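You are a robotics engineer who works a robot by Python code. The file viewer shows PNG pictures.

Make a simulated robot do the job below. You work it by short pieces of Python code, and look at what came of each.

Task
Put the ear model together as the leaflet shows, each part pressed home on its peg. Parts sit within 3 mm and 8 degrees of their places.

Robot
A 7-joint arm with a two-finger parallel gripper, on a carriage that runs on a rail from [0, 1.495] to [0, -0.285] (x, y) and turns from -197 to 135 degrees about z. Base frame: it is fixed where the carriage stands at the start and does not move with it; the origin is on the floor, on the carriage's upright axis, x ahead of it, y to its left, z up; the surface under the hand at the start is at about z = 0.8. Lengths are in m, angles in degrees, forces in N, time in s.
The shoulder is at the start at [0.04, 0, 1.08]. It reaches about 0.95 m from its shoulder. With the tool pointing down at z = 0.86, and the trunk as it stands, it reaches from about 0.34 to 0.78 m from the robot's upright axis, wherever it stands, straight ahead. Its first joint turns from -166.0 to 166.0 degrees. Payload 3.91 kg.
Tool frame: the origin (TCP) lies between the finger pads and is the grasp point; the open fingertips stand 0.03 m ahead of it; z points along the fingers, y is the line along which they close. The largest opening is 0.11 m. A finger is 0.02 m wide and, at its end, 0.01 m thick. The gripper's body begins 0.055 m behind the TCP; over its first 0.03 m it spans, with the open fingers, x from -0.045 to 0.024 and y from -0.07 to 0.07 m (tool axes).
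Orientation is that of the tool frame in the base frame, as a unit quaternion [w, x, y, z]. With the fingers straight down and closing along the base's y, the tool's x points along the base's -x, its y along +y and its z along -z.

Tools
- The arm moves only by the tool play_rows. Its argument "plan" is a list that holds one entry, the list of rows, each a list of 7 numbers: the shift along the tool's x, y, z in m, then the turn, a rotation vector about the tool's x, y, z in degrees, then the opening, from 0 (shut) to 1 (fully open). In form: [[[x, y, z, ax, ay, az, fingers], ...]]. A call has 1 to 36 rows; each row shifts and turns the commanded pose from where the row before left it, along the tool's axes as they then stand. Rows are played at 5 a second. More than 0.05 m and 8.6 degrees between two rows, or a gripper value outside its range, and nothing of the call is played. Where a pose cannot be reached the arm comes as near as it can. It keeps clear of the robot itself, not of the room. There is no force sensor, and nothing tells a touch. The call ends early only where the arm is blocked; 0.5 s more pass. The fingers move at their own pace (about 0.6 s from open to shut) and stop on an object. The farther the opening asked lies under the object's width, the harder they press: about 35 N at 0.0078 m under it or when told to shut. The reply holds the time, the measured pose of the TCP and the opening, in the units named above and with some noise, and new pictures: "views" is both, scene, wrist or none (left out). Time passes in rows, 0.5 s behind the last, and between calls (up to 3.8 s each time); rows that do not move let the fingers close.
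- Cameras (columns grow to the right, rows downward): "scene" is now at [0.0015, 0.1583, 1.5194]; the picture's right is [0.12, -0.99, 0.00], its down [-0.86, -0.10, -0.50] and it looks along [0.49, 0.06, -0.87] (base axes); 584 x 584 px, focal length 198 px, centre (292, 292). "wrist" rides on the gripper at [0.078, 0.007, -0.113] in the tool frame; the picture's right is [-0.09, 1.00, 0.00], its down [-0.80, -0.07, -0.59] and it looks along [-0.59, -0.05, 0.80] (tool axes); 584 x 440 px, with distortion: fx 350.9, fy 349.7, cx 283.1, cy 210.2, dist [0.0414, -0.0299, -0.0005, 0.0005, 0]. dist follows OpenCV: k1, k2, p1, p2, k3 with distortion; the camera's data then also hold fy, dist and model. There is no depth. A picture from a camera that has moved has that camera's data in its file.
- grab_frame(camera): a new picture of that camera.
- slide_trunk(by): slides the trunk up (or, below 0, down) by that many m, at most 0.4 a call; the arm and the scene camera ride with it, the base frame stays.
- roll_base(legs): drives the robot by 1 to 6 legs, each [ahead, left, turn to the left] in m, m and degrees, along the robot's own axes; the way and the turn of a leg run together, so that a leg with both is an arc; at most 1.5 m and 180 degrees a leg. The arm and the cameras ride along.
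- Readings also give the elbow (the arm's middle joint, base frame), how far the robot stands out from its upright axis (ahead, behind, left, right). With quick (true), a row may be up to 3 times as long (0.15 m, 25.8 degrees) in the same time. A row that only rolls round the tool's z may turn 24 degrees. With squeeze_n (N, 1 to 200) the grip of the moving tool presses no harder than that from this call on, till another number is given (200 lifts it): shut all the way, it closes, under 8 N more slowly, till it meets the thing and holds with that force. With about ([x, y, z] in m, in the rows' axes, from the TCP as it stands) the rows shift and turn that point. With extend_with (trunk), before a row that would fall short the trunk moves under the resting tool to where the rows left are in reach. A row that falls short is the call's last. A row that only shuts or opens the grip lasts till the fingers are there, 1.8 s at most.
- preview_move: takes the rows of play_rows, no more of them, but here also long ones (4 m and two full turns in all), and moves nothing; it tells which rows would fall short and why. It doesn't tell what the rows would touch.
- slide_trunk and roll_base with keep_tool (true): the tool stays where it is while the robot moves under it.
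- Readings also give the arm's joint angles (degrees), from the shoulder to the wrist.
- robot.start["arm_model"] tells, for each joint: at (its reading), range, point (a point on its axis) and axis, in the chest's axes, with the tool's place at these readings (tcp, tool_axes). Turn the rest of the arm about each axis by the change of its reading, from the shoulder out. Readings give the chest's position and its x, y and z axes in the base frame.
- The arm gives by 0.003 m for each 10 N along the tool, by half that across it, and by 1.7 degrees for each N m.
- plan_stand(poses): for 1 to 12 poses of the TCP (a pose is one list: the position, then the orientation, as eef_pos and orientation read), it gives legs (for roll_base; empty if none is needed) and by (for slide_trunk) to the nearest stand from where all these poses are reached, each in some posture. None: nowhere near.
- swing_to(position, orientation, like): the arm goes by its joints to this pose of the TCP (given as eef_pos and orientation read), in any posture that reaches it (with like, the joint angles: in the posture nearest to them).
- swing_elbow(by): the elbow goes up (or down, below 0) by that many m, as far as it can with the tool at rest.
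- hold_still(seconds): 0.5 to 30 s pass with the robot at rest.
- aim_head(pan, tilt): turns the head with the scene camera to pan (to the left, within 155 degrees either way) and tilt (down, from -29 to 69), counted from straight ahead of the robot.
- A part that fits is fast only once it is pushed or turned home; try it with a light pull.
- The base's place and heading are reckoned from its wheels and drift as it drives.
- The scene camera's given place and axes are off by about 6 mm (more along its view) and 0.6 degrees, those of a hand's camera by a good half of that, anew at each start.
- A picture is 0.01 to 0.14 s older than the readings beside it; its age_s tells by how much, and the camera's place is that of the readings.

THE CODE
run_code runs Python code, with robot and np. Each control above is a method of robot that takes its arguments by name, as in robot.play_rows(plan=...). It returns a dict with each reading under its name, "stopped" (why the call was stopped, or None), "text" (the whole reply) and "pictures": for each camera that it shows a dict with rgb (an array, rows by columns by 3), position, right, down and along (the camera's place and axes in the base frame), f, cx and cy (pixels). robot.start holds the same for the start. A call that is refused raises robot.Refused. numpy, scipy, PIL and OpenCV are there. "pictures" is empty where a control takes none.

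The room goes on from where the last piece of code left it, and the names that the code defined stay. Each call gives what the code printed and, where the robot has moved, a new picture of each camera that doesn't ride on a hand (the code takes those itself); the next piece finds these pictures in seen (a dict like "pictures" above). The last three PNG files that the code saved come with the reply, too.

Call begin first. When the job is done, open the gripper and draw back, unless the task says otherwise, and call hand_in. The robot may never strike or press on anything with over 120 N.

Request:
begin()

```text
The code runs in /workdir/runs/start0.
t: 0.0
eef_pos: [0.4509, -0.195, 1.1488]
orientation: [0.0, 0.0, 1.0, 0.0]
gripper_width: 0.11
joint angles: [27.2, 10.4, 2.2, 100.7, -0.4, 68.9, -24.9]
elbow: [0.1326, -0.0456, 1.4458]
trunk travel left (down, up): [-0.525, 0.065]
robot x, y, heading: [0.004, -0.0006, 0.1]
stands out: [0.503, 0.209, 1.705, 0.495]
chest position: [0.0007, 0.0002, 1.0794]
chest axes: [[1.0, 0.0, 0.0], [0.0, 1.0, 0.0], [0.0, 0.0, 1.0]]
head pan, tilt: [6.8, 60.1]
at 0 s; pictures: scene
```

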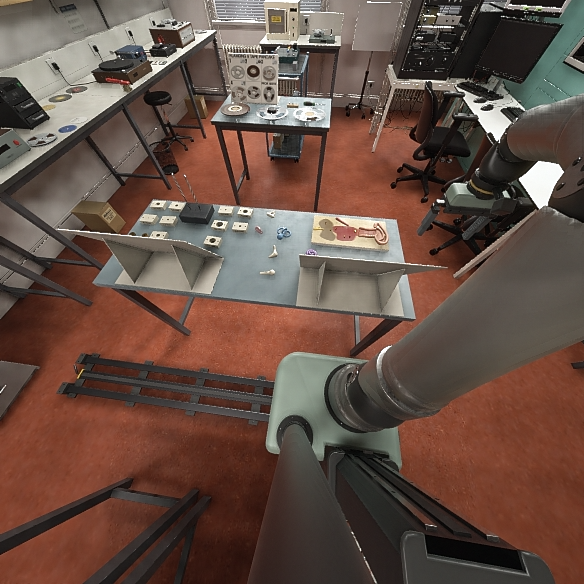

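```python
import json
from PIL import Image
s=robot.start
for k,v in s.items():
    if k=='pictures':
        for c,p in v.items(): print(c,{a:b for a,b in p.items() if a!='rgb'})
    else: print(k,v)
r=robot.grab_frame(camera='wrist')
print(r['text'])
p=r['pictures']['wrist']; print({a:b for a,b in p.items() if a!='rgb'})
Image.fromarray(p['rgb']).save('w.png')
im=Image.fromarray(s['pictures']['scene']['rgb']).crop((50,170,450,340)).resize((1600,680),Image.LANCZOS); im.save('s.png')
```

```text
stopped None
text t: 0.0
eef_pos: [0.4509, -0.195, 1.1488]
orientation: [0.0, 0.0, 1.0, 0.0]
gripper_width: 0.11
joint angles: [27.2, 10.4, 2.2, 100.7, -0.4, 68.9, -24.9]
elbow: [0.1326, -0.0456, 1.4458]
trunk travel left (down, up): [-0.525, 0.065]
robot x, y, heading: [0.004, -0.0006, 0.1]
stands out: [0.503, 0.209, 1.705, 0.495]
chest position: [0.0007, 0.0002, 1.0794]
chest axes: [[1.0, 0.0, 0.0], [0.0, 1.0, 0.0], [0.0, 0.0, 1.0]]
head pan, tilt: [6.8, 60.1]
t 0.0
eef_pos [0.4509, -0.195, 1.1488]
orientation [0.0, 0.0, 1.0, 0.0]
gripper_width 0.11
joint angles [27.2, 10.4, 2.2, 100.7, -0.4, 68.9, -24.9]
elbow [0.1326, -0.0456, 1.4458]
trunk travel left (down, up) [-0.525, 0.065]
robot x, y, heading [0.004, -0.0006, 0.1]
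stands out [0.503, 0.209, 1.705, 0.495]
chest position [0.0007, 0.0002, 1.0794]
chest axes [[1.0, 0.0, 0.0], [0.0, 1.0, 0.0], [0.0, 0.0, 1.0]]
head pan, tilt [6.8, 60.1]
scene {'position': array([1.5000e-03, 1.5830e-01, 1.5194e+00]), 'right': array([ 0.1186, -0.9929,  0.    ]), 'down': array([-0.861 , -0.1028, -0.498 ]), 'along': array([ 0.4945,  0.0591, -0.8672]), 'f': 198.2, 'cx': 292.0, 'cy': 292.0, 'age_s': 0.032}
wrist {'position': array([ 0.3727, -0.1891,  1.2612]), 'right': array([8.860e-02, 9.961e-01, 7.000e-04]), 'down': array([ 0.8013, -0.0717,  0.594 ]), 'along': array([ 0.5916, -0.0521, -0.8045]), 'f': 350.9, 'cx': 283.1, 'cy': 210.2, 'fy': 349.7, 'dist': array([ 0.0414, -0.0299, -0.0005,  0.0005,  0.    ]), 'model': 'radial', 'age_s': 0.017}
arm_model {'at': [27.18, 10.42, 2.16, 100.67, -0.42, 68.92, -24.9], 'range': [[-164.0, 164.0], [-84.0, 118.0], [-147.0, 147.0], [2.0, 147.0], [-164.0, 164.0], [-115.0, 115.0], [-172.0, 172.0]], 'point': [[0.04, 0.0, -0.16], [0.04, 0.0, 0.0], [0.0583, -0.0094, 0.1121], [0.1348, -0.0471, 0.3669], [0.2445, -0.0983, 0.3607], [0.4517, -0.1946, 0.2727], [0.4517, -0.1945, 0.2027]], 'axis': [[0.0, 0.0, -1.0], [0.4568, 0.8896, 0.0], [0.1609, -0.0826, 0.9835], [0.4236, 0.9058, 0.0068], [0.8463, -0.393, -0.3598], [0.4212, 0.907, 0.0], [0.0, 0.0001, -1.0]], 'slides': [False, False, False, False, False, False, False], 'tcp': [0.4517, -0.1945, 0.0677], 'tool_axes': [[-1.0, 0.0001, 0.0], [0.0001, 1.0, 0.0001], [0.0, 0.0001, -1.0]]}
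taken
{'position': array([ 0.3727, -0.1891,  1.2612]), 'right': array([8.860e-02, 9.961e-01, 7.000e-04]), 'down': array([ 0.8013, -0.0717,  0.594 ]), 'along': array([ 0.5916, -0.0521, -0.8045]), 'f': 350.9, 'cx': 283.1, 'cy': 210.2, 'fy': 349.7, 'dist': array([ 0.0414, -0.0299, -0.0005,  0.0005,  0.    ]), 'model': 'radial', 'age_s': 0.017}
at 0 s; pictures: w.png, s.png
```

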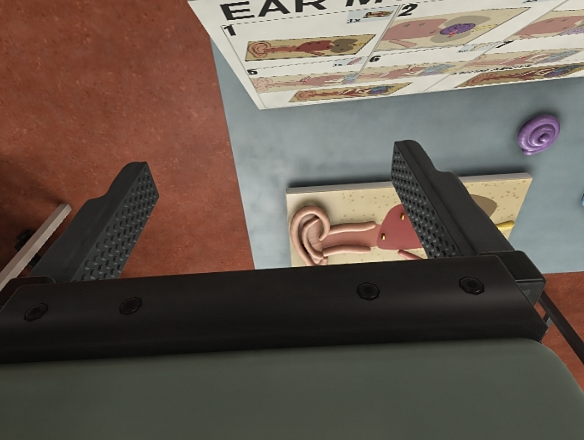

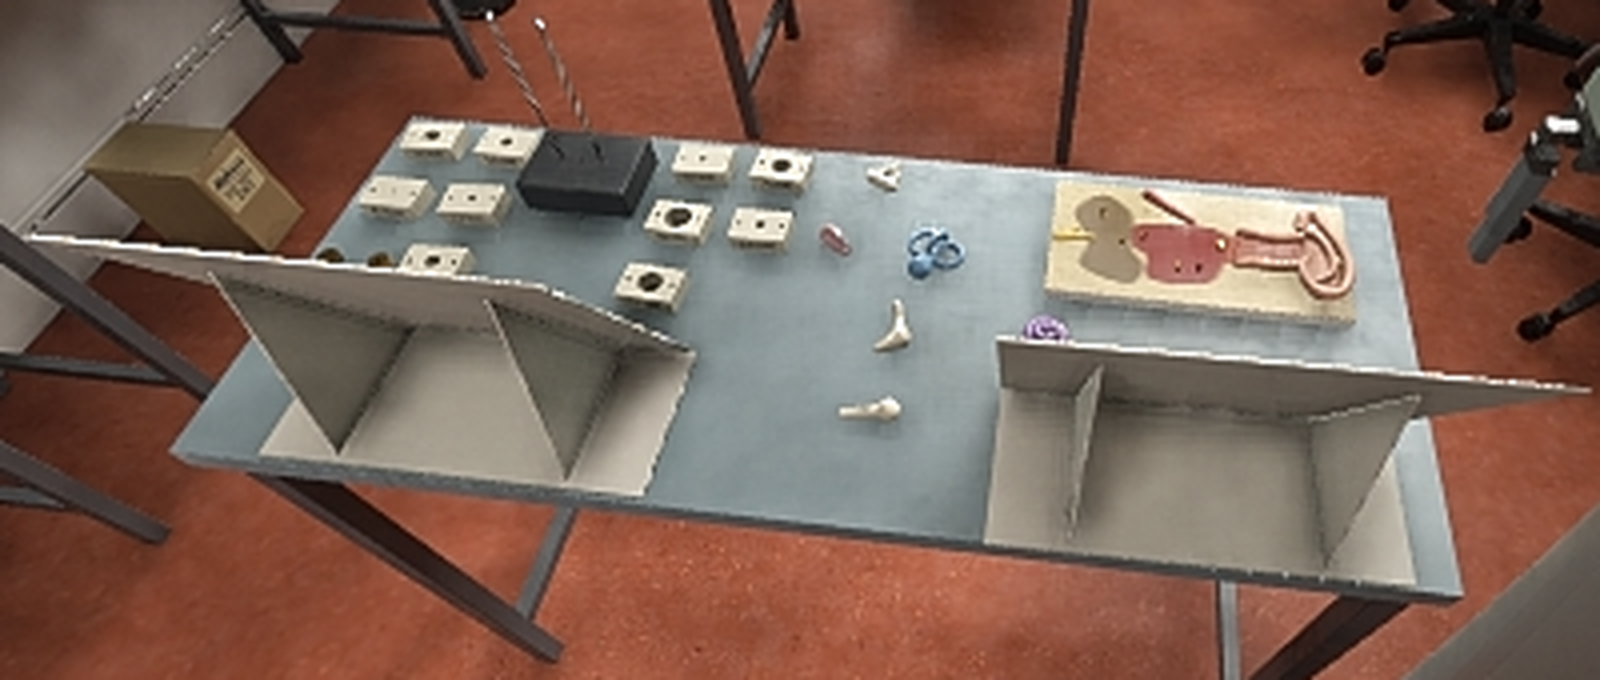

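```python
import cv2
from scipy.spatial.transform import Rotation as Rot
np.set_printoptions(precision=4,suppress=True)
def ray(p,u,v):
    if 'dist' in p:
        K=np.array([[p['f'],0,p['cx']],[0,p['fy'],p['cy']],[0,0,1]])
        x,y=cv2.undistortPoints(np.array([[[u,v]]],float),K,np.array(p['dist']))[0,0]
    else:
        x=(u-p['cx'])/p['f']; y=(v-p['cy'])/p['f']
    d=x*np.array(p['right'])+y*np.array(p['down'])+np.array(p['along'])
    return np.array(p['position']),d/np.linalg.norm(d)
def onz(p,u,v,z):
    o,d=ray(p,u,v); return o+d*(z-o[2])/d[2]
def proj(p,P):
    P=np.atleast_2d(np.array(P,float))-p['position']
    x=P@p['right'];y=P@p['down'];z=P@p['along']
    x=x/z;y=y/z
    if 'dist' in p:
        k1,k2,p1,p2,k3=p['dist']; r2=x*x+y*y
        f=1+k1*r2+k2*r2*r2+k3*r2**3
        x,y=x*f+2*p1*x*y+p2*(r2+2*x*x), y*f+p1*(r2+2*y*y)+2*p2*x*y
        return np.stack([p['f']*x+p['cx'],p['fy']*y+p['cy']],1)
    return np.stack([p['f']*x+p['cx'],p['f']*y+p['cy']],1)
def tri(obs):
    A=np.zeros((3,3));b=np.zeros(3)
    for p,u,v in obs:
        o,d=ray(p,u,v);M=np.eye(3)-np.outer(d,d);A+=M;b+=M@o
    X=np.linalg.solve(A,b)
    return X,[np.round(proj(p,X)[0]-[u,v],1) for p,u,v in obs]
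S0=robot.start['pictures']['scene']; W0=p
def sc(x,y): return 50+x/4,170+y/4
for n,(x,y) in dict(board_nl=(1046,290),board_nr=(1356,315),board_fl=(1060,183),board_fr=(1343,207),coch=(1045,328),canal=(935,253),drum=(835,240),stap=(885,177),inc=(895,328),mal=(872,408),standbackL=(985,541),standbackR=(1415,582),standfL=(1000,385),tabNR=(1462,597),tabFR=(1387,198),lstandR=(695,352),lstandRb=(645,495)).items():
    print(n,onz(S0,*sc(x,y),0.8))
print('wrist', onz(W0,262,108,.8),onz(W0,584,75,.8),onz(W0,538,134,.81),onz(W0,287,190,.82),onz(W0,532,175,.82))
print(tri([(S0,*sc(1045,328)),(W0,538,134)]))
for z in [.9,.95,1,1.05,1.1]:
    print(z,onz(S0,*sc(997,338),z),onz(S0,*sc(1590,390),z),onz(S0,*sc(540,286),z),onz(S0,*sc(30,237),z), onz(W0,190,2,z))
```

```text
board_nl [0.7    0.1458 0.8   ]
board_nr [ 0.7037 -0.2252  0.8   ]
board_fl [0.8954 0.1407 0.8   ]
board_fr [ 0.8928 -0.2314  0.8   ]
coch [0.6393 0.1427 0.8   ]
canal [0.7461 0.2892 0.8   ]
drum [0.7538 0.419  0.8   ]
stap [0.8794 0.3761 0.8   ]
inc [0.6183 0.319  0.8   ]
mal [0.5008 0.3254 0.8   ]
standbackL [0.3526 0.183  0.8   ]
standbackR [ 0.3582 -0.2401  0.8   ]
standfL [0.5494 0.1873 0.8   ]
tabNR [ 0.3475 -0.2828  0.8   ]
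tabFR [ 0.9174 -0.2912  0.8   ]
lstandR [0.5549 0.5435 0.8   ]
lstandRb [0.3635 0.5402 0.8   ]
wrist [ 0.5393 -0.232   0.8   ] [0.5346 0.1765 0.8   ] [0.6068 0.1384 0.81  ] [ 0.6601 -0.2085  0.82  ] [0.6663 0.1441 0.82  ]
(array([0.6121, 0.1401, 0.8178]), [array([0.5, 2. ]), array([3.3, 5.9])])
0.9 [0.5318 0.1921 0.9   ] [ 0.5351 -0.3854  0.9   ] [0.5452 0.6781 0.9   ] [0.5487 1.2638 0.9   ] [ 0.4032 -0.274   0.9   ]
0.95 [0.489  0.1894 0.95  ] [ 0.492  -0.3415  0.95  ] [0.5013 0.6362 0.95  ] [0.5045 1.1746 0.95  ] [ 0.3989 -0.2622  0.95  ]
1 [0.4462 0.1867 1.    ] [ 0.4489 -0.2976  1.    ] [0.4574 0.5942 1.    ] [0.4603 1.0853 1.    ] [ 0.3947 -0.2505  1.    ]
1.05 [0.4034 0.1839 1.05  ] [ 0.4058 -0.2537  1.05  ] [0.4135 0.5523 1.05  ] [0.4161 0.9961 1.05  ] [ 0.3905 -0.2387  1.05  ]
1.1 [0.3605 0.1812 1.1   ] [ 0.3628 -0.2098  1.1   ] [0.3697 0.5103 1.1   ] [0.372  0.9069 1.1   ] [ 0.3863 -0.227   1.1   ]
at 0 s; pictures: none, as the robot has not moved
```

```python
ST={'last':robot.start}
def q2R(q): return Rot.from_quat([q[1],q[2],q[3],q[0]])
def R2q(R):
    x,y,z,w=R.as_quat(); return [float(w),float(x),float(y),float(z)]
RD=q2R([0,0,1,0])
def ori(yaw=0,tilt=0,tdir=0):
    # tool down, turned by yaw about base z; then fingers leaned by tilt toward the base direction tdir
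    ax=np.array([np.sin(np.radians(tdir)),-np.cos(np.radians(tdir)),0])
    return Rot.from_rotvec(ax*np.radians(tilt))*Rot.from_euler('z',yaw,degrees=True)*RD
def pose():
    r=ST['last']; return np.array(r['eef_pos'],float),q2R(r['orientation'])
ST['g']=1.0
def mkrows(P0,R0,P1,R1,g,step=0.04,ang=7.5,nmin=1):
    rv=(R0.inv()*R1).as_rotvec()
    n=int(max(nmin,np.ceil(np.linalg.norm(P1-P0)/step),np.ceil(np.degrees(np.linalg.norm(rv))/ang)))
    rows=[];R=R0
    for i in range(n):
        d=R.inv().apply((P1-P0)/n)
        rows.append([*map(float,d),*map(float,np.degrees(rv/n)),float(g)])
        R=R*Rot.from_rotvec(rv/n)
    return rows
def brief(r):
    print('t',r['t'],'pos',r['eef_pos'],'q',r['orientation'],'w',r['gripper_width'],'J',r['joint angles'],'elb',r['elbow'],'stopped',r['stopped'])
def play(rows,**k):
    for i in range(0,len(rows),36):
        r=robot.play_rows(plan=[rows[i:i+36]],**k); ST['last']=r
        if r['stopped']: print('STOPPED',r['text']); break
    return r
def move(P,R=None,g=None,step=0.04,ang=7.5,v=True,**k):
    P0,R0=pose()
    if R is None: R=R0
    if g is None: g=ST['g']
    ST['g']=g
    r=play(mkrows(P0,R0,np.array(P,float),R,g,step,ang),**k)
    if v: brief(r)
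    return r
def prev(P,R):
    P0,R0=pose()
    r=robot.preview_move(plan=[mkrows(P0,R0,np.array(P,float),R,ST['g'])]); print(r['text']); return r
PICS={}
def snap(name,cam='wrist',scale=2,crop=None,save=True):
    r=robot.grab_frame(camera=cam); p=r['pictures'][cam]; PICS[name]=p
    p['tcp']=pose()
    if save: show(name,scale,crop)
    return p
def show(name,scale=2,crop=None,fn=None):
    im=Image.fromarray(PICS[name]['rgb'])
    if crop: im=im.crop(crop)
    im=im.resize((int(im.width*scale),int(im.height*scale)),Image.BICUBIC); im.save((fn or name)+'.png')
move([0.48,-0.195,1.19])
prev([0.68,-0.03,1.12],ori(0))
r=move([0.68,-0.03,1.12],ori(0))
print(r['text'])
snap('b1')
```

```text
t 0.9 pos [0.4801, -0.195, 1.189] q [0.0, 0.0, 1.0, 0.0] w 0.11 J [25.9, 13.2, 2.6, 90.3, -0.6, 76.5, -23.2] elb [0.156, -0.0547, 1.4417] stopped None
every row is in reach
t 2.8 pos [0.6818, -0.0298, 1.1184] q [-0.001, 0.001, 1.0, 0.0] w 0.11 J [5.8, 41.8, 6.4, 56.7, -4.4, 81.8, -0.3] elb [0.3195, -0.0207, 1.3371] stopped None
t: 2.8
eef_pos: [0.6818, -0.0298, 1.1184]
orientation: [-0.001, 0.001, 1.0, 0.0]
gripper_width: 0.11
joint angles: [5.8, 41.8, 6.4, 56.7, -4.4, 81.8, -0.3]
elbow: [0.3195, -0.0207, 1.3371]
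joints allow a turn about the tool's z of: [190.0, -190.0]
trunk travel left (down, up): [-0.525, 0.065]
robot x, y, heading: [0.0039, -0.0006, 0.1]
stands out: [0.726, 0.209, 1.705, 0.495]
chest position: [0.0002, -0.0, 1.0794]
chest axes: [[1.0, -0.0001, 0.0004], [0.0001, 1.0, 0.0002], [-0.0004, -0.0002, 1.0]]
head pan, tilt: [6.8, 60.1]
at 3 s; pictures: scene, b1.png
```

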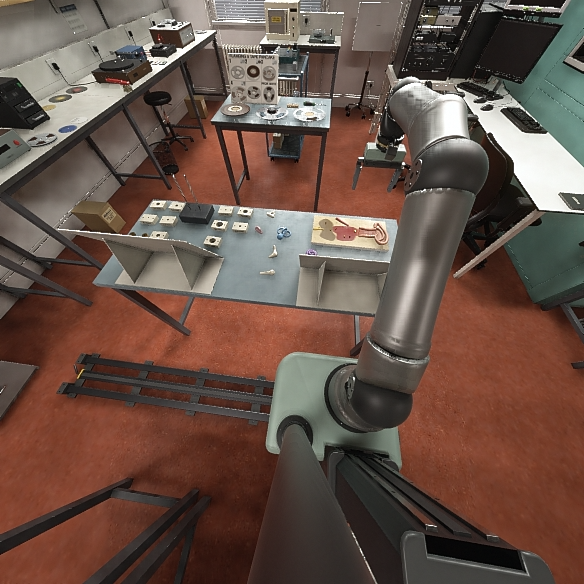

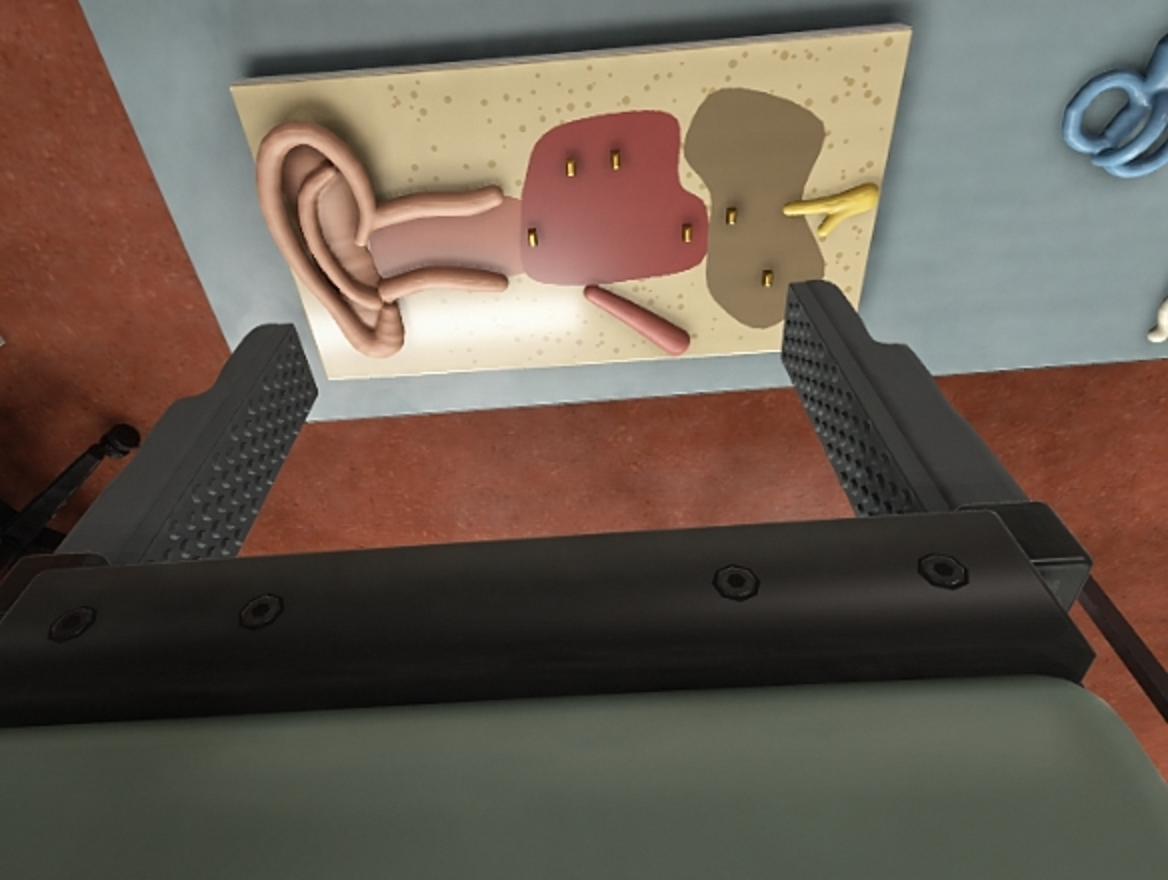

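```python
move([0.70,-0.03,1.10],ori(85))
snap('b2')
r=move([0.70,-0.03,1.10],ori(170))
snap('l1')
prev([0.66,-0.03,1.05],ori(175,20,180))
```

```text
t 5.6 pos [0.6978, -0.0295, 1.1017] q [0.003, -0.678, 0.735, -0.002] w 0.11 J [12.4, 46.6, 21.8, 53.0, -15.7, 82.5, -80.3] elb [0.3384, -0.0494, 1.3176] stopped None
t 8.5 pos [0.7008, -0.0307, 1.1001] q [-0.001, 0.996, -0.089, -0.001] w 0.11 J [17.9, 49.9, 36.1, 51.5, -26.9, 85.3, -160.1] elb [0.3425, -0.0727, 1.2994] stopped None
every row is in reach
at 9 s; pictures: scene, b2.png, l1.png
```

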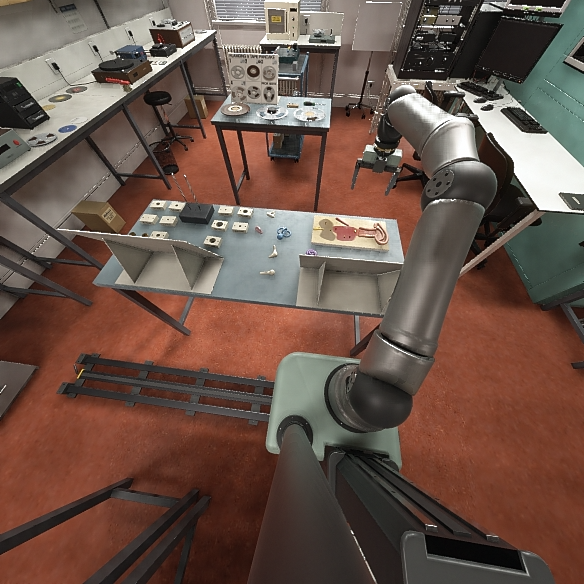

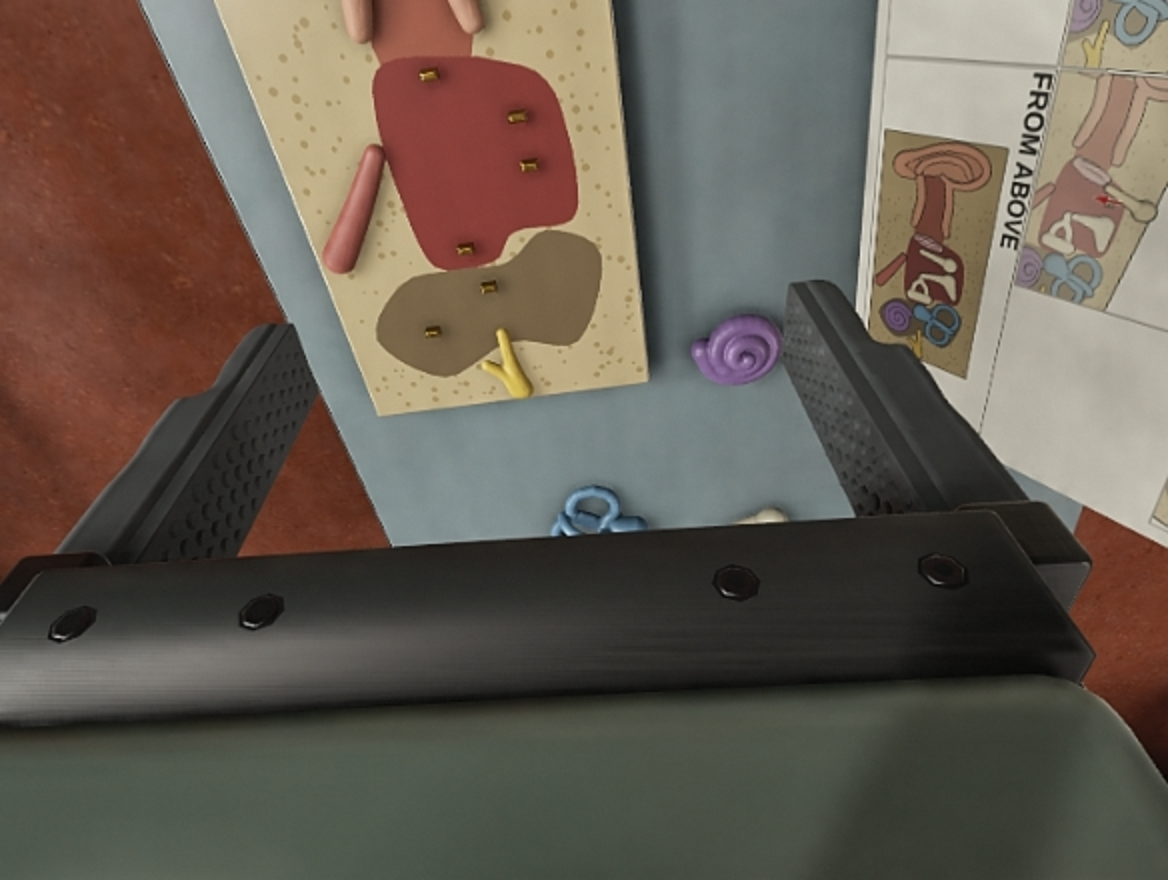

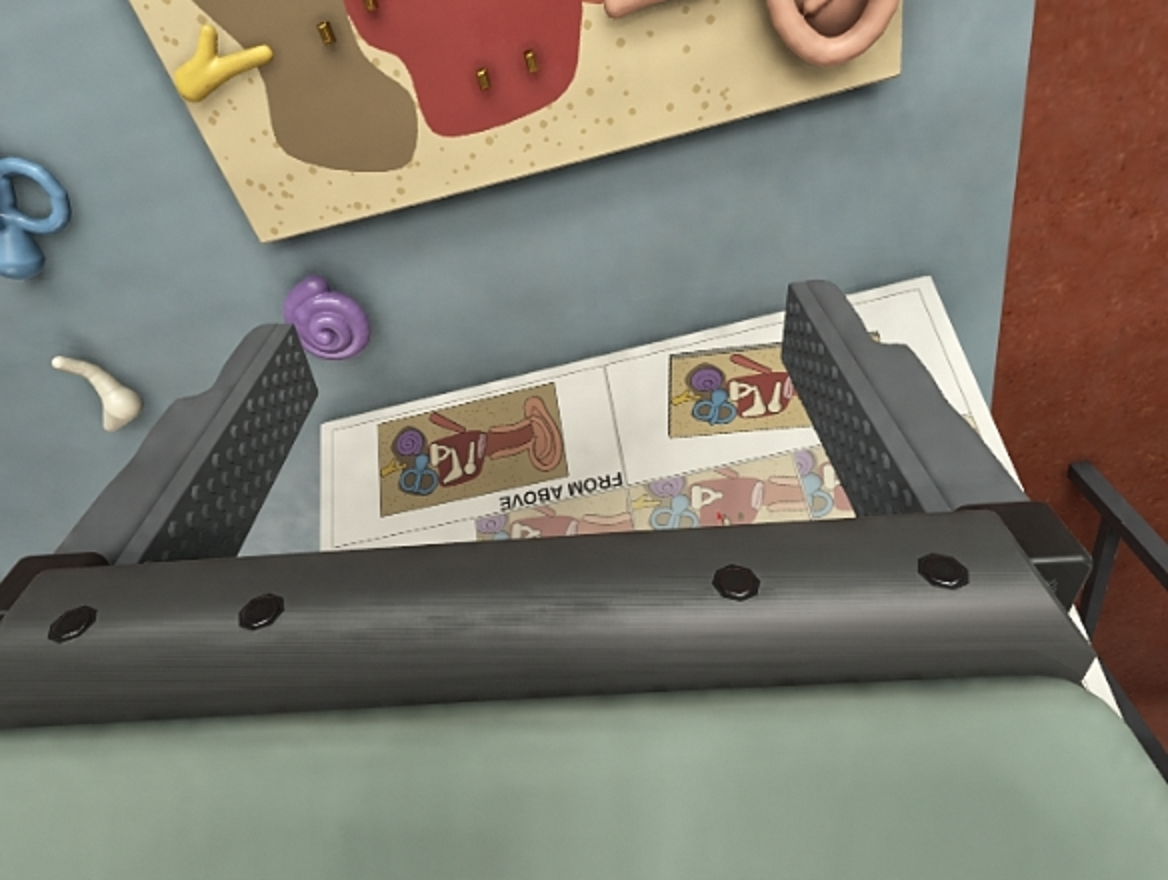

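```python
def showr(name,scale=2,crop=None,rot=180):
    im=Image.fromarray(PICS[name]['rgb'])
    if crop: im=im.crop(crop)
    im=im.resize((int(im.width*scale),int(im.height*scale)),Image.BICUBIC).rotate(rot,expand=True); im.save(name+'.png')
prev([0.63,-0.03,1.08],ori(175,25,180))
move([0.63,-0.03,1.08],ori(175,25,180))
snap('l2',save=False); showr('l2')
prev([0.60,-0.03,1.08],ori(175,38,180))
```

```text
every row is in reach
t 9.9 pos [0.629, -0.0299, 1.079] q [0.009, 0.975, -0.045, -0.217] w 0.11 J [17.0, 53.8, 35.4, 50.5, -23.7, 107.2, -164.6] elb [0.3559, -0.0729, 1.2809] stopped None
every row is in reach
at 10 s; pictures: scene, l2.png
```

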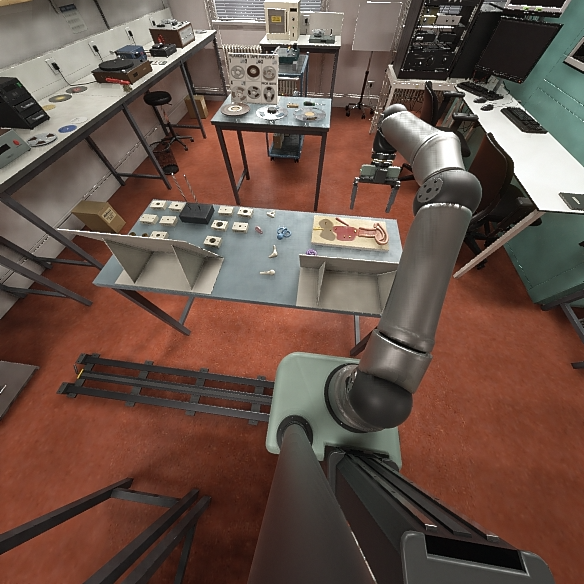

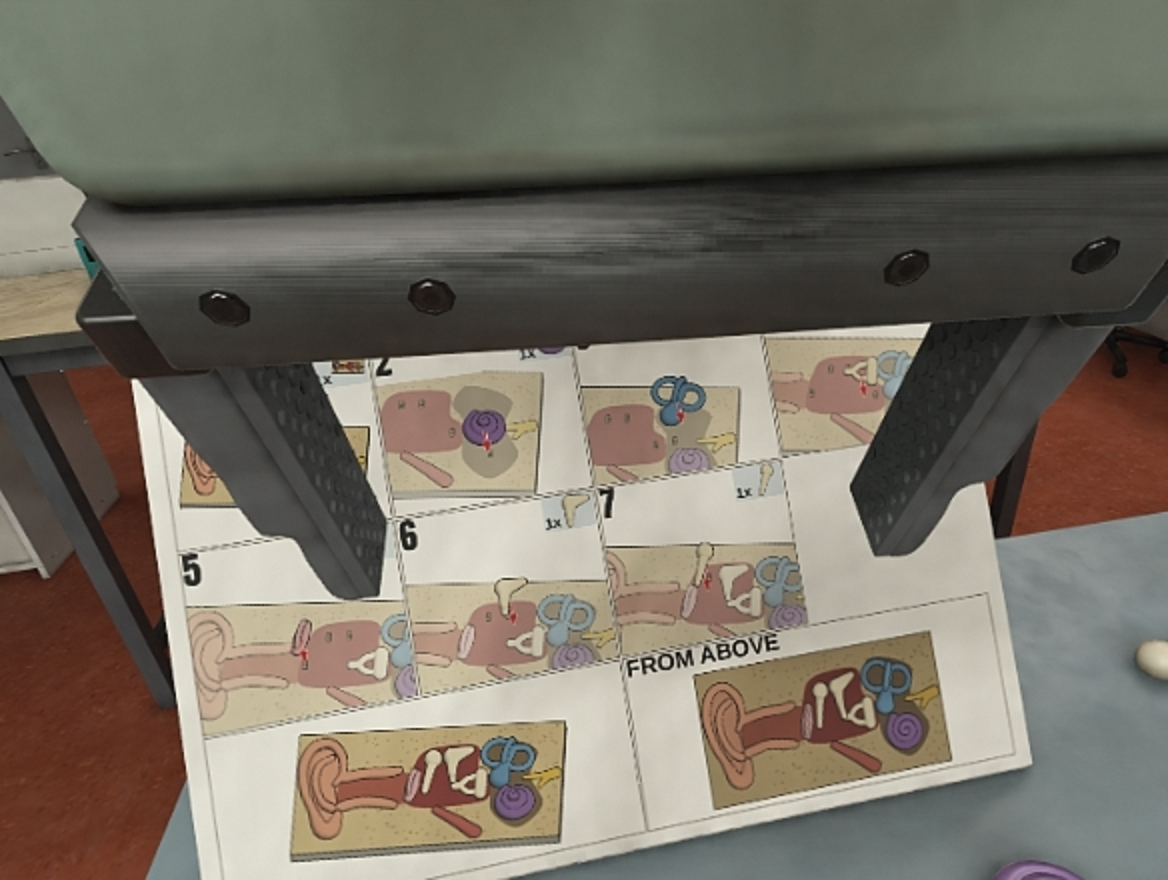

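```python
move([0.59,-0.08,1.10],ori(180,38,180))
snap('l3',save=False); showr('l3')
move([0.59,0.06,1.08],ori(180,38,180))
snap('l4',save=False); showr('l4')
```

```text
t 10.7 pos [0.6024, -0.0621, 1.0924] q [0.004, 0.958, -0.013, -0.288] w 0.11 J [18.0, 53.4, 31.0, 49.7, -21.3, 115.3, -172.4] elb [0.3564, -0.0824, 1.2829] stopped None
t 11.9 pos [0.5915, 0.06, 1.0806] q [0.001, 0.946, -0.003, -0.323] w 0.11 J [5.4, 53.1, 24.6, 52.0, -10.5, 114.9, -164.3] elb [0.3637, -0.0144, 1.279] stopped None
at 12 s; pictures: scene, l3.png, l4.png
```

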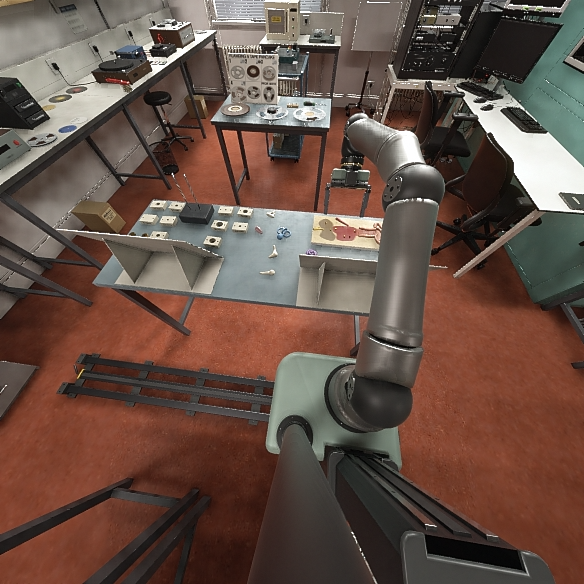

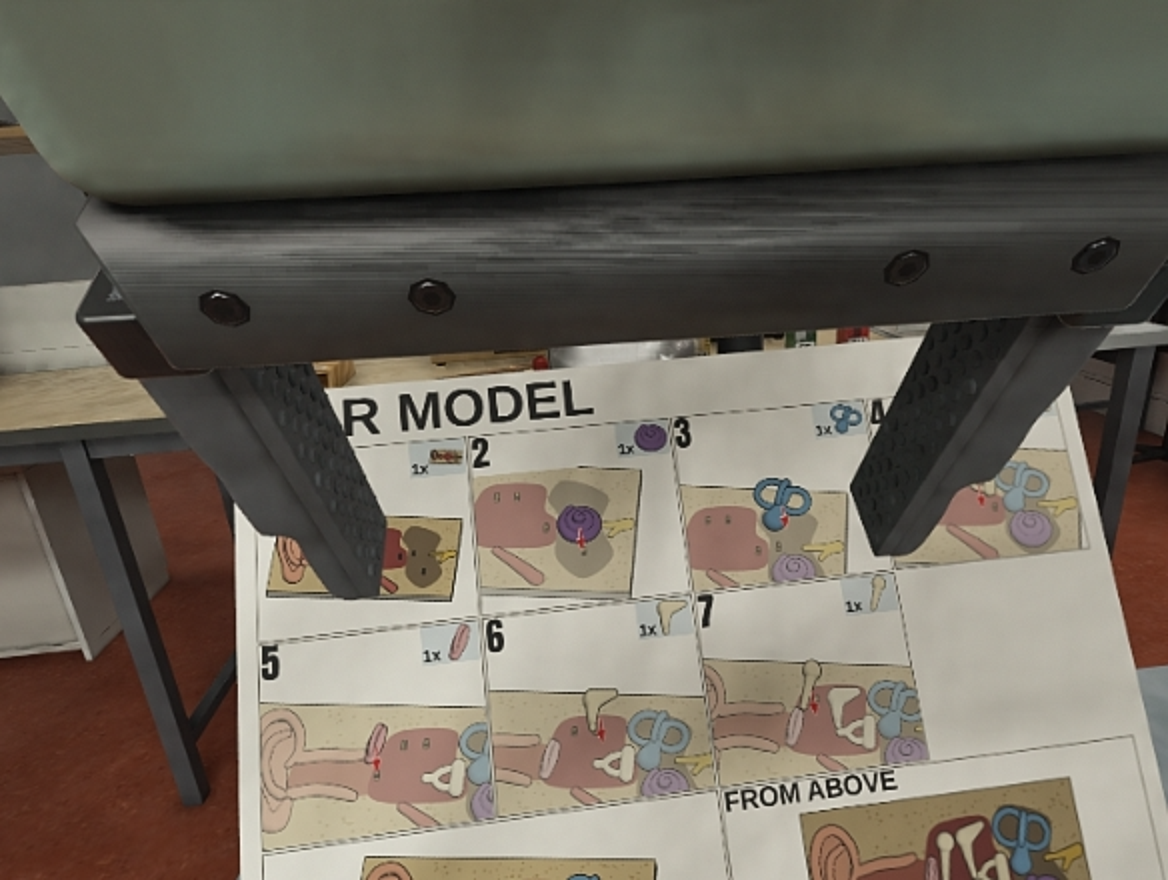

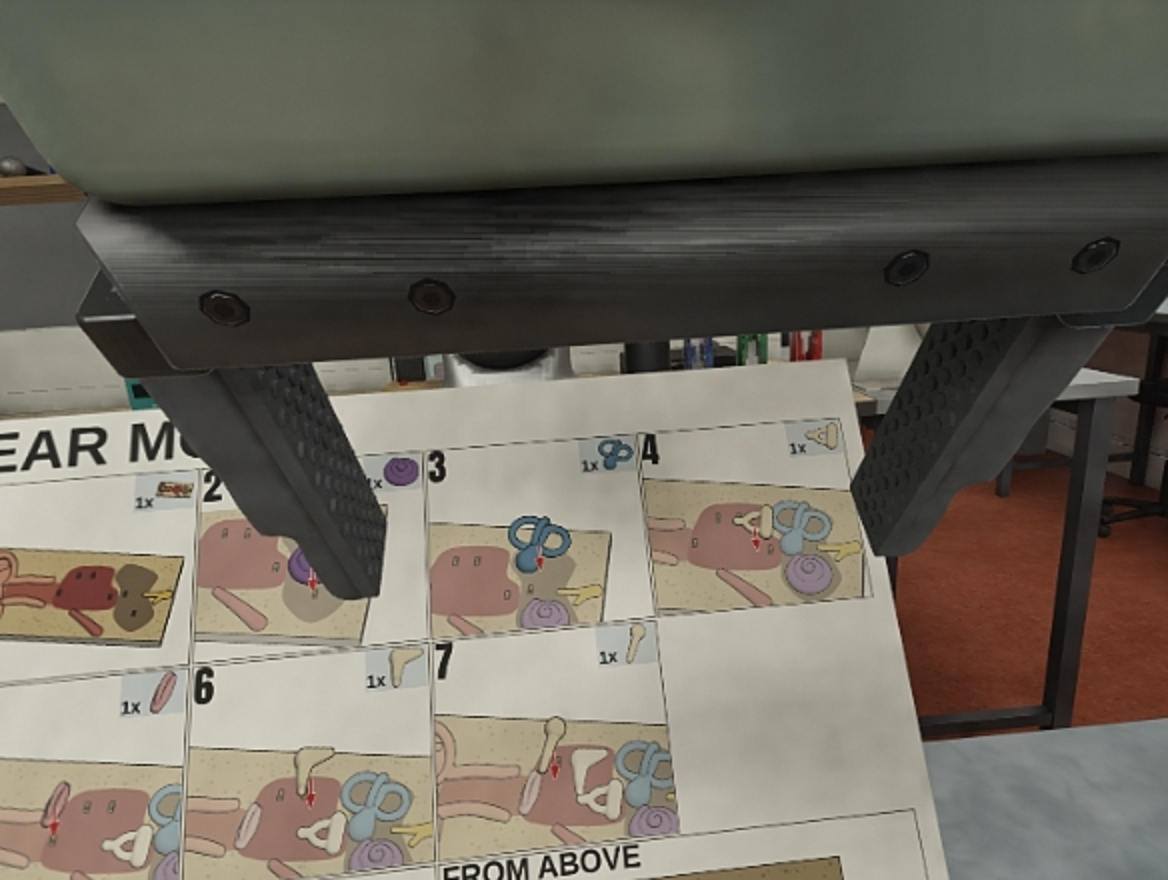

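```python
def N(name,X,Y,s=2): return (PICS[name],(X+.5)/s-.5,(Y+.5)/s-.5)
def NR(name,X,Y): return N(name,1167-X,879-Y)
print(tri([NR('l3',671,416),NR('l4',425,451)]))
print(tri([NR('l3',696,594),NR('l4',431,641),NR('l2',597,488)]))
print(tri([NR('l2',1031,764),N('l1',321,423)]))
print(tri([NR('l4',845,360),(S0,299.2,254.5)]))
print('board corner',tri([N('b1',911,27),N('b2',649,380),N('l1',264,242)]))
print('board corner2',tri([N('b1',231,86),N('l1',900,73)]))
print('peg mal',tri([N('b1',571,163),N('b2',522,117),N('l1',531,66)]))
print('cochlea tip',tri([N('b2',747,358),N('l1',326,337)]))
```

```text
(array([ 0.3963, -0.0123,  1.0395]), [array([ 0.1, -0.9]), array([-0.1,  0.9])])
(array([ 0.4433, -0.0112,  0.9648]), [array([-0.3, -0.2]), array([-0.1, -0.1]), array([0.4, 0.2])])
(array([0.5241, 0.2053, 0.7973]), [array([-0.1, -0.1]), array([0. , 0.1])])
(array([0.392 , 0.1869, 1.066 ]), [array([ 4.3, -1.4]), array([-1.2, -0.7])])
board corner (array([0.6725, 0.1473, 0.8349]), [array([5.1, 4.1]), array([ 3.2, -0.3]), array([ 4.4, -2.4])])
board corner2 (array([ 0.6654, -0.1951,  0.8356]), [array([5.4, 0.1]), array([ 5.7, -0.1])])
peg mal (array([ 0.7195, -0.0243,  0.8426]), [array([5.3, 3.1]), array([ 4. , -0.3]), array([ 5.8, -2.5])])
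cochlea tip (array([0.6146, 0.1376, 0.8471]), [array([1.7, 3. ]), array([ 2.4, -2.7])])
at 12 s; pictures: none, as the robot has not moved
```

```python
move([0.57,0.09,0.97],ori(175,28,180))
move([0.552,0.10,0.93],ori(175,28,180))
snap('l5',save=False); showr('l5',3,(100,0,480,220))
move([0.552,-0.09,0.93],ori(172,28,180))
snap('l6',save=False); showr('l6',3,(100,0,480,220))
```

```text
t 12.9 pos [0.5686, 0.0894, 0.9708] q [0.008, 0.969, -0.042, -0.243] w 0.11 J [6.0, 49.8, 24.3, 74.4, -11.3, 86.8, -156.8] elb [0.3525, -0.0174, 1.2995] stopped None
t 13.6 pos [0.5523, 0.102, 0.9308] q [0.012, 0.969, -0.043, -0.241] w 0.11 J [5.2, 51.1, 24.2, 79.4, -11.9, 80.5, -154.9] elb [0.3532, -0.0139, 1.2937] stopped None
t 15.1 pos [0.5526, -0.0906, 0.9281] q [0.018, 0.968, -0.065, -0.243] w 0.11 J [21.5, 50.5, 21.1, 79.9, -18.1, 81.4, -168.5] elb [0.337, -0.1032, 1.2962] stopped None
at 15 s; pictures: scene, l5.png, l6.png
```

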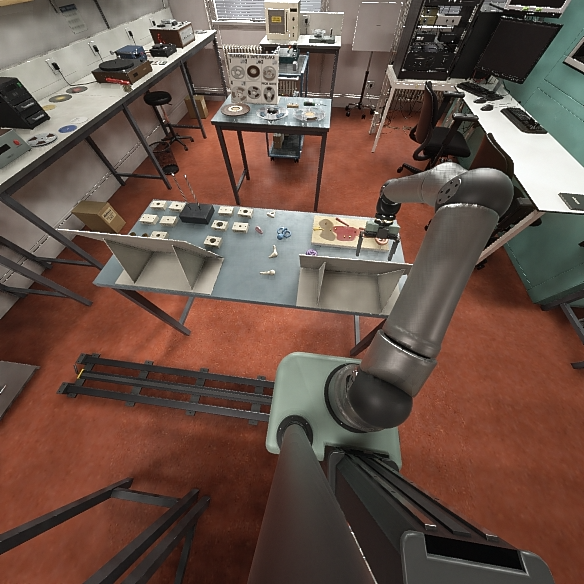

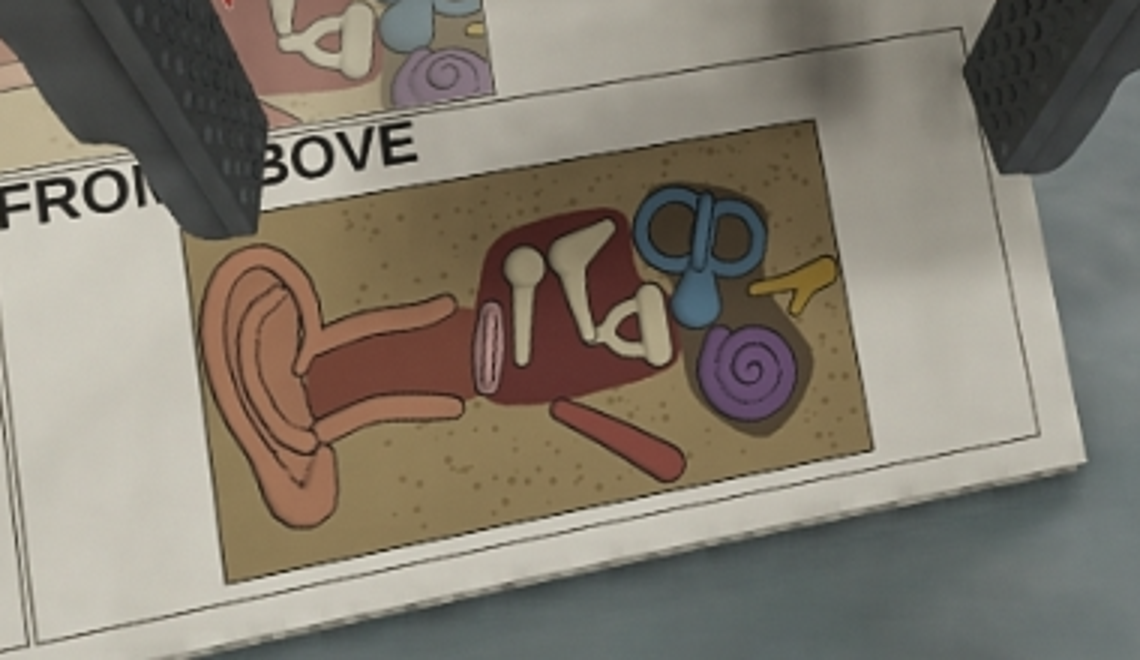

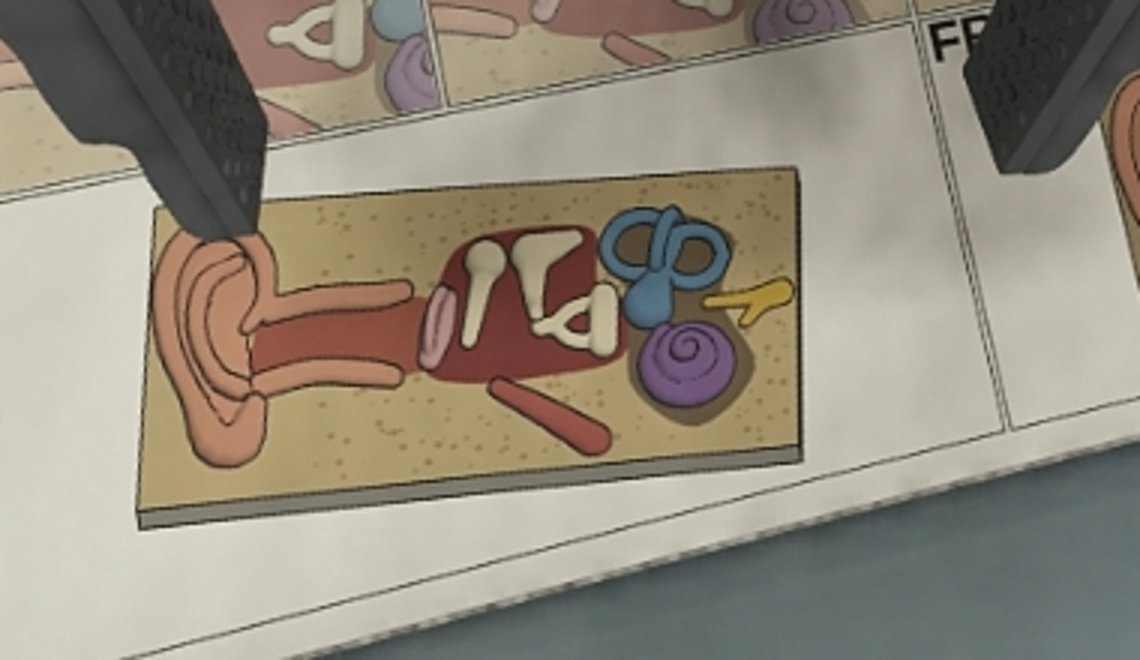

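```python
def snapn(name,n=3):
    ims=[];
    for i in range(n):
        p=robot.grab_frame(camera='wrist')['pictures']['wrist']; ims.append(p)
    p=dict(ims[-1]); p['rgb']=np.mean([q['rgb'] for q in ims],0).round().astype(np.uint8)
    for k in ['position','right','down','along']: p[k]=np.mean([q[k] for q in ims],0)
    p['spread']=np.std([q['position'] for q in ims],0)
    p['tcp']=pose(); PICS[name]=p; return p
move([0.515,-0.135,0.99],ori(168,28,180))
snapn('l7'); showr('l7',3,(100,0,480,260))
move([0.515,0.0,0.99],ori(175,28,180))
snapn('l8'); showr('l8',3,(100,0,480,260))
move([0.548,0.10,0.92],ori(175,28,180))
snapn('l9',4); showr('l9',4,(150,0,450,200))
print(PICS['l9']['spread'])
```

```text
t 16.2 pos [0.5142, -0.1363, 0.99] q [0.025, 0.964, -0.102, -0.243] w 0.11 J [27.1, 41.2, 20.5, 85.9, -17.1, 83.9, -169.7] elb [0.2929, -0.1125, 1.3422] stopped None
t 17.5 pos [0.5138, 0.0013, 0.9892] q [0.009, 0.97, -0.044, -0.239] w 0.11 J [17.9, 40.0, 26.5, 90.0, -13.5, 81.7, -162.5] elb [0.3036, -0.0686, 1.3479] stopped None
t 18.8 pos [0.55, 0.0995, 0.9212] q [0.012, 0.969, -0.041, -0.243] w 0.11 J [7.1, 52.2, 26.8, 80.3, -14.1, 79.6, -153.7] elb [0.3607, -0.0209, 1.2865] stopped None
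[0. 0. 0.]
at 19 s; pictures: scene, l7.png, l8.png, l9.png
```

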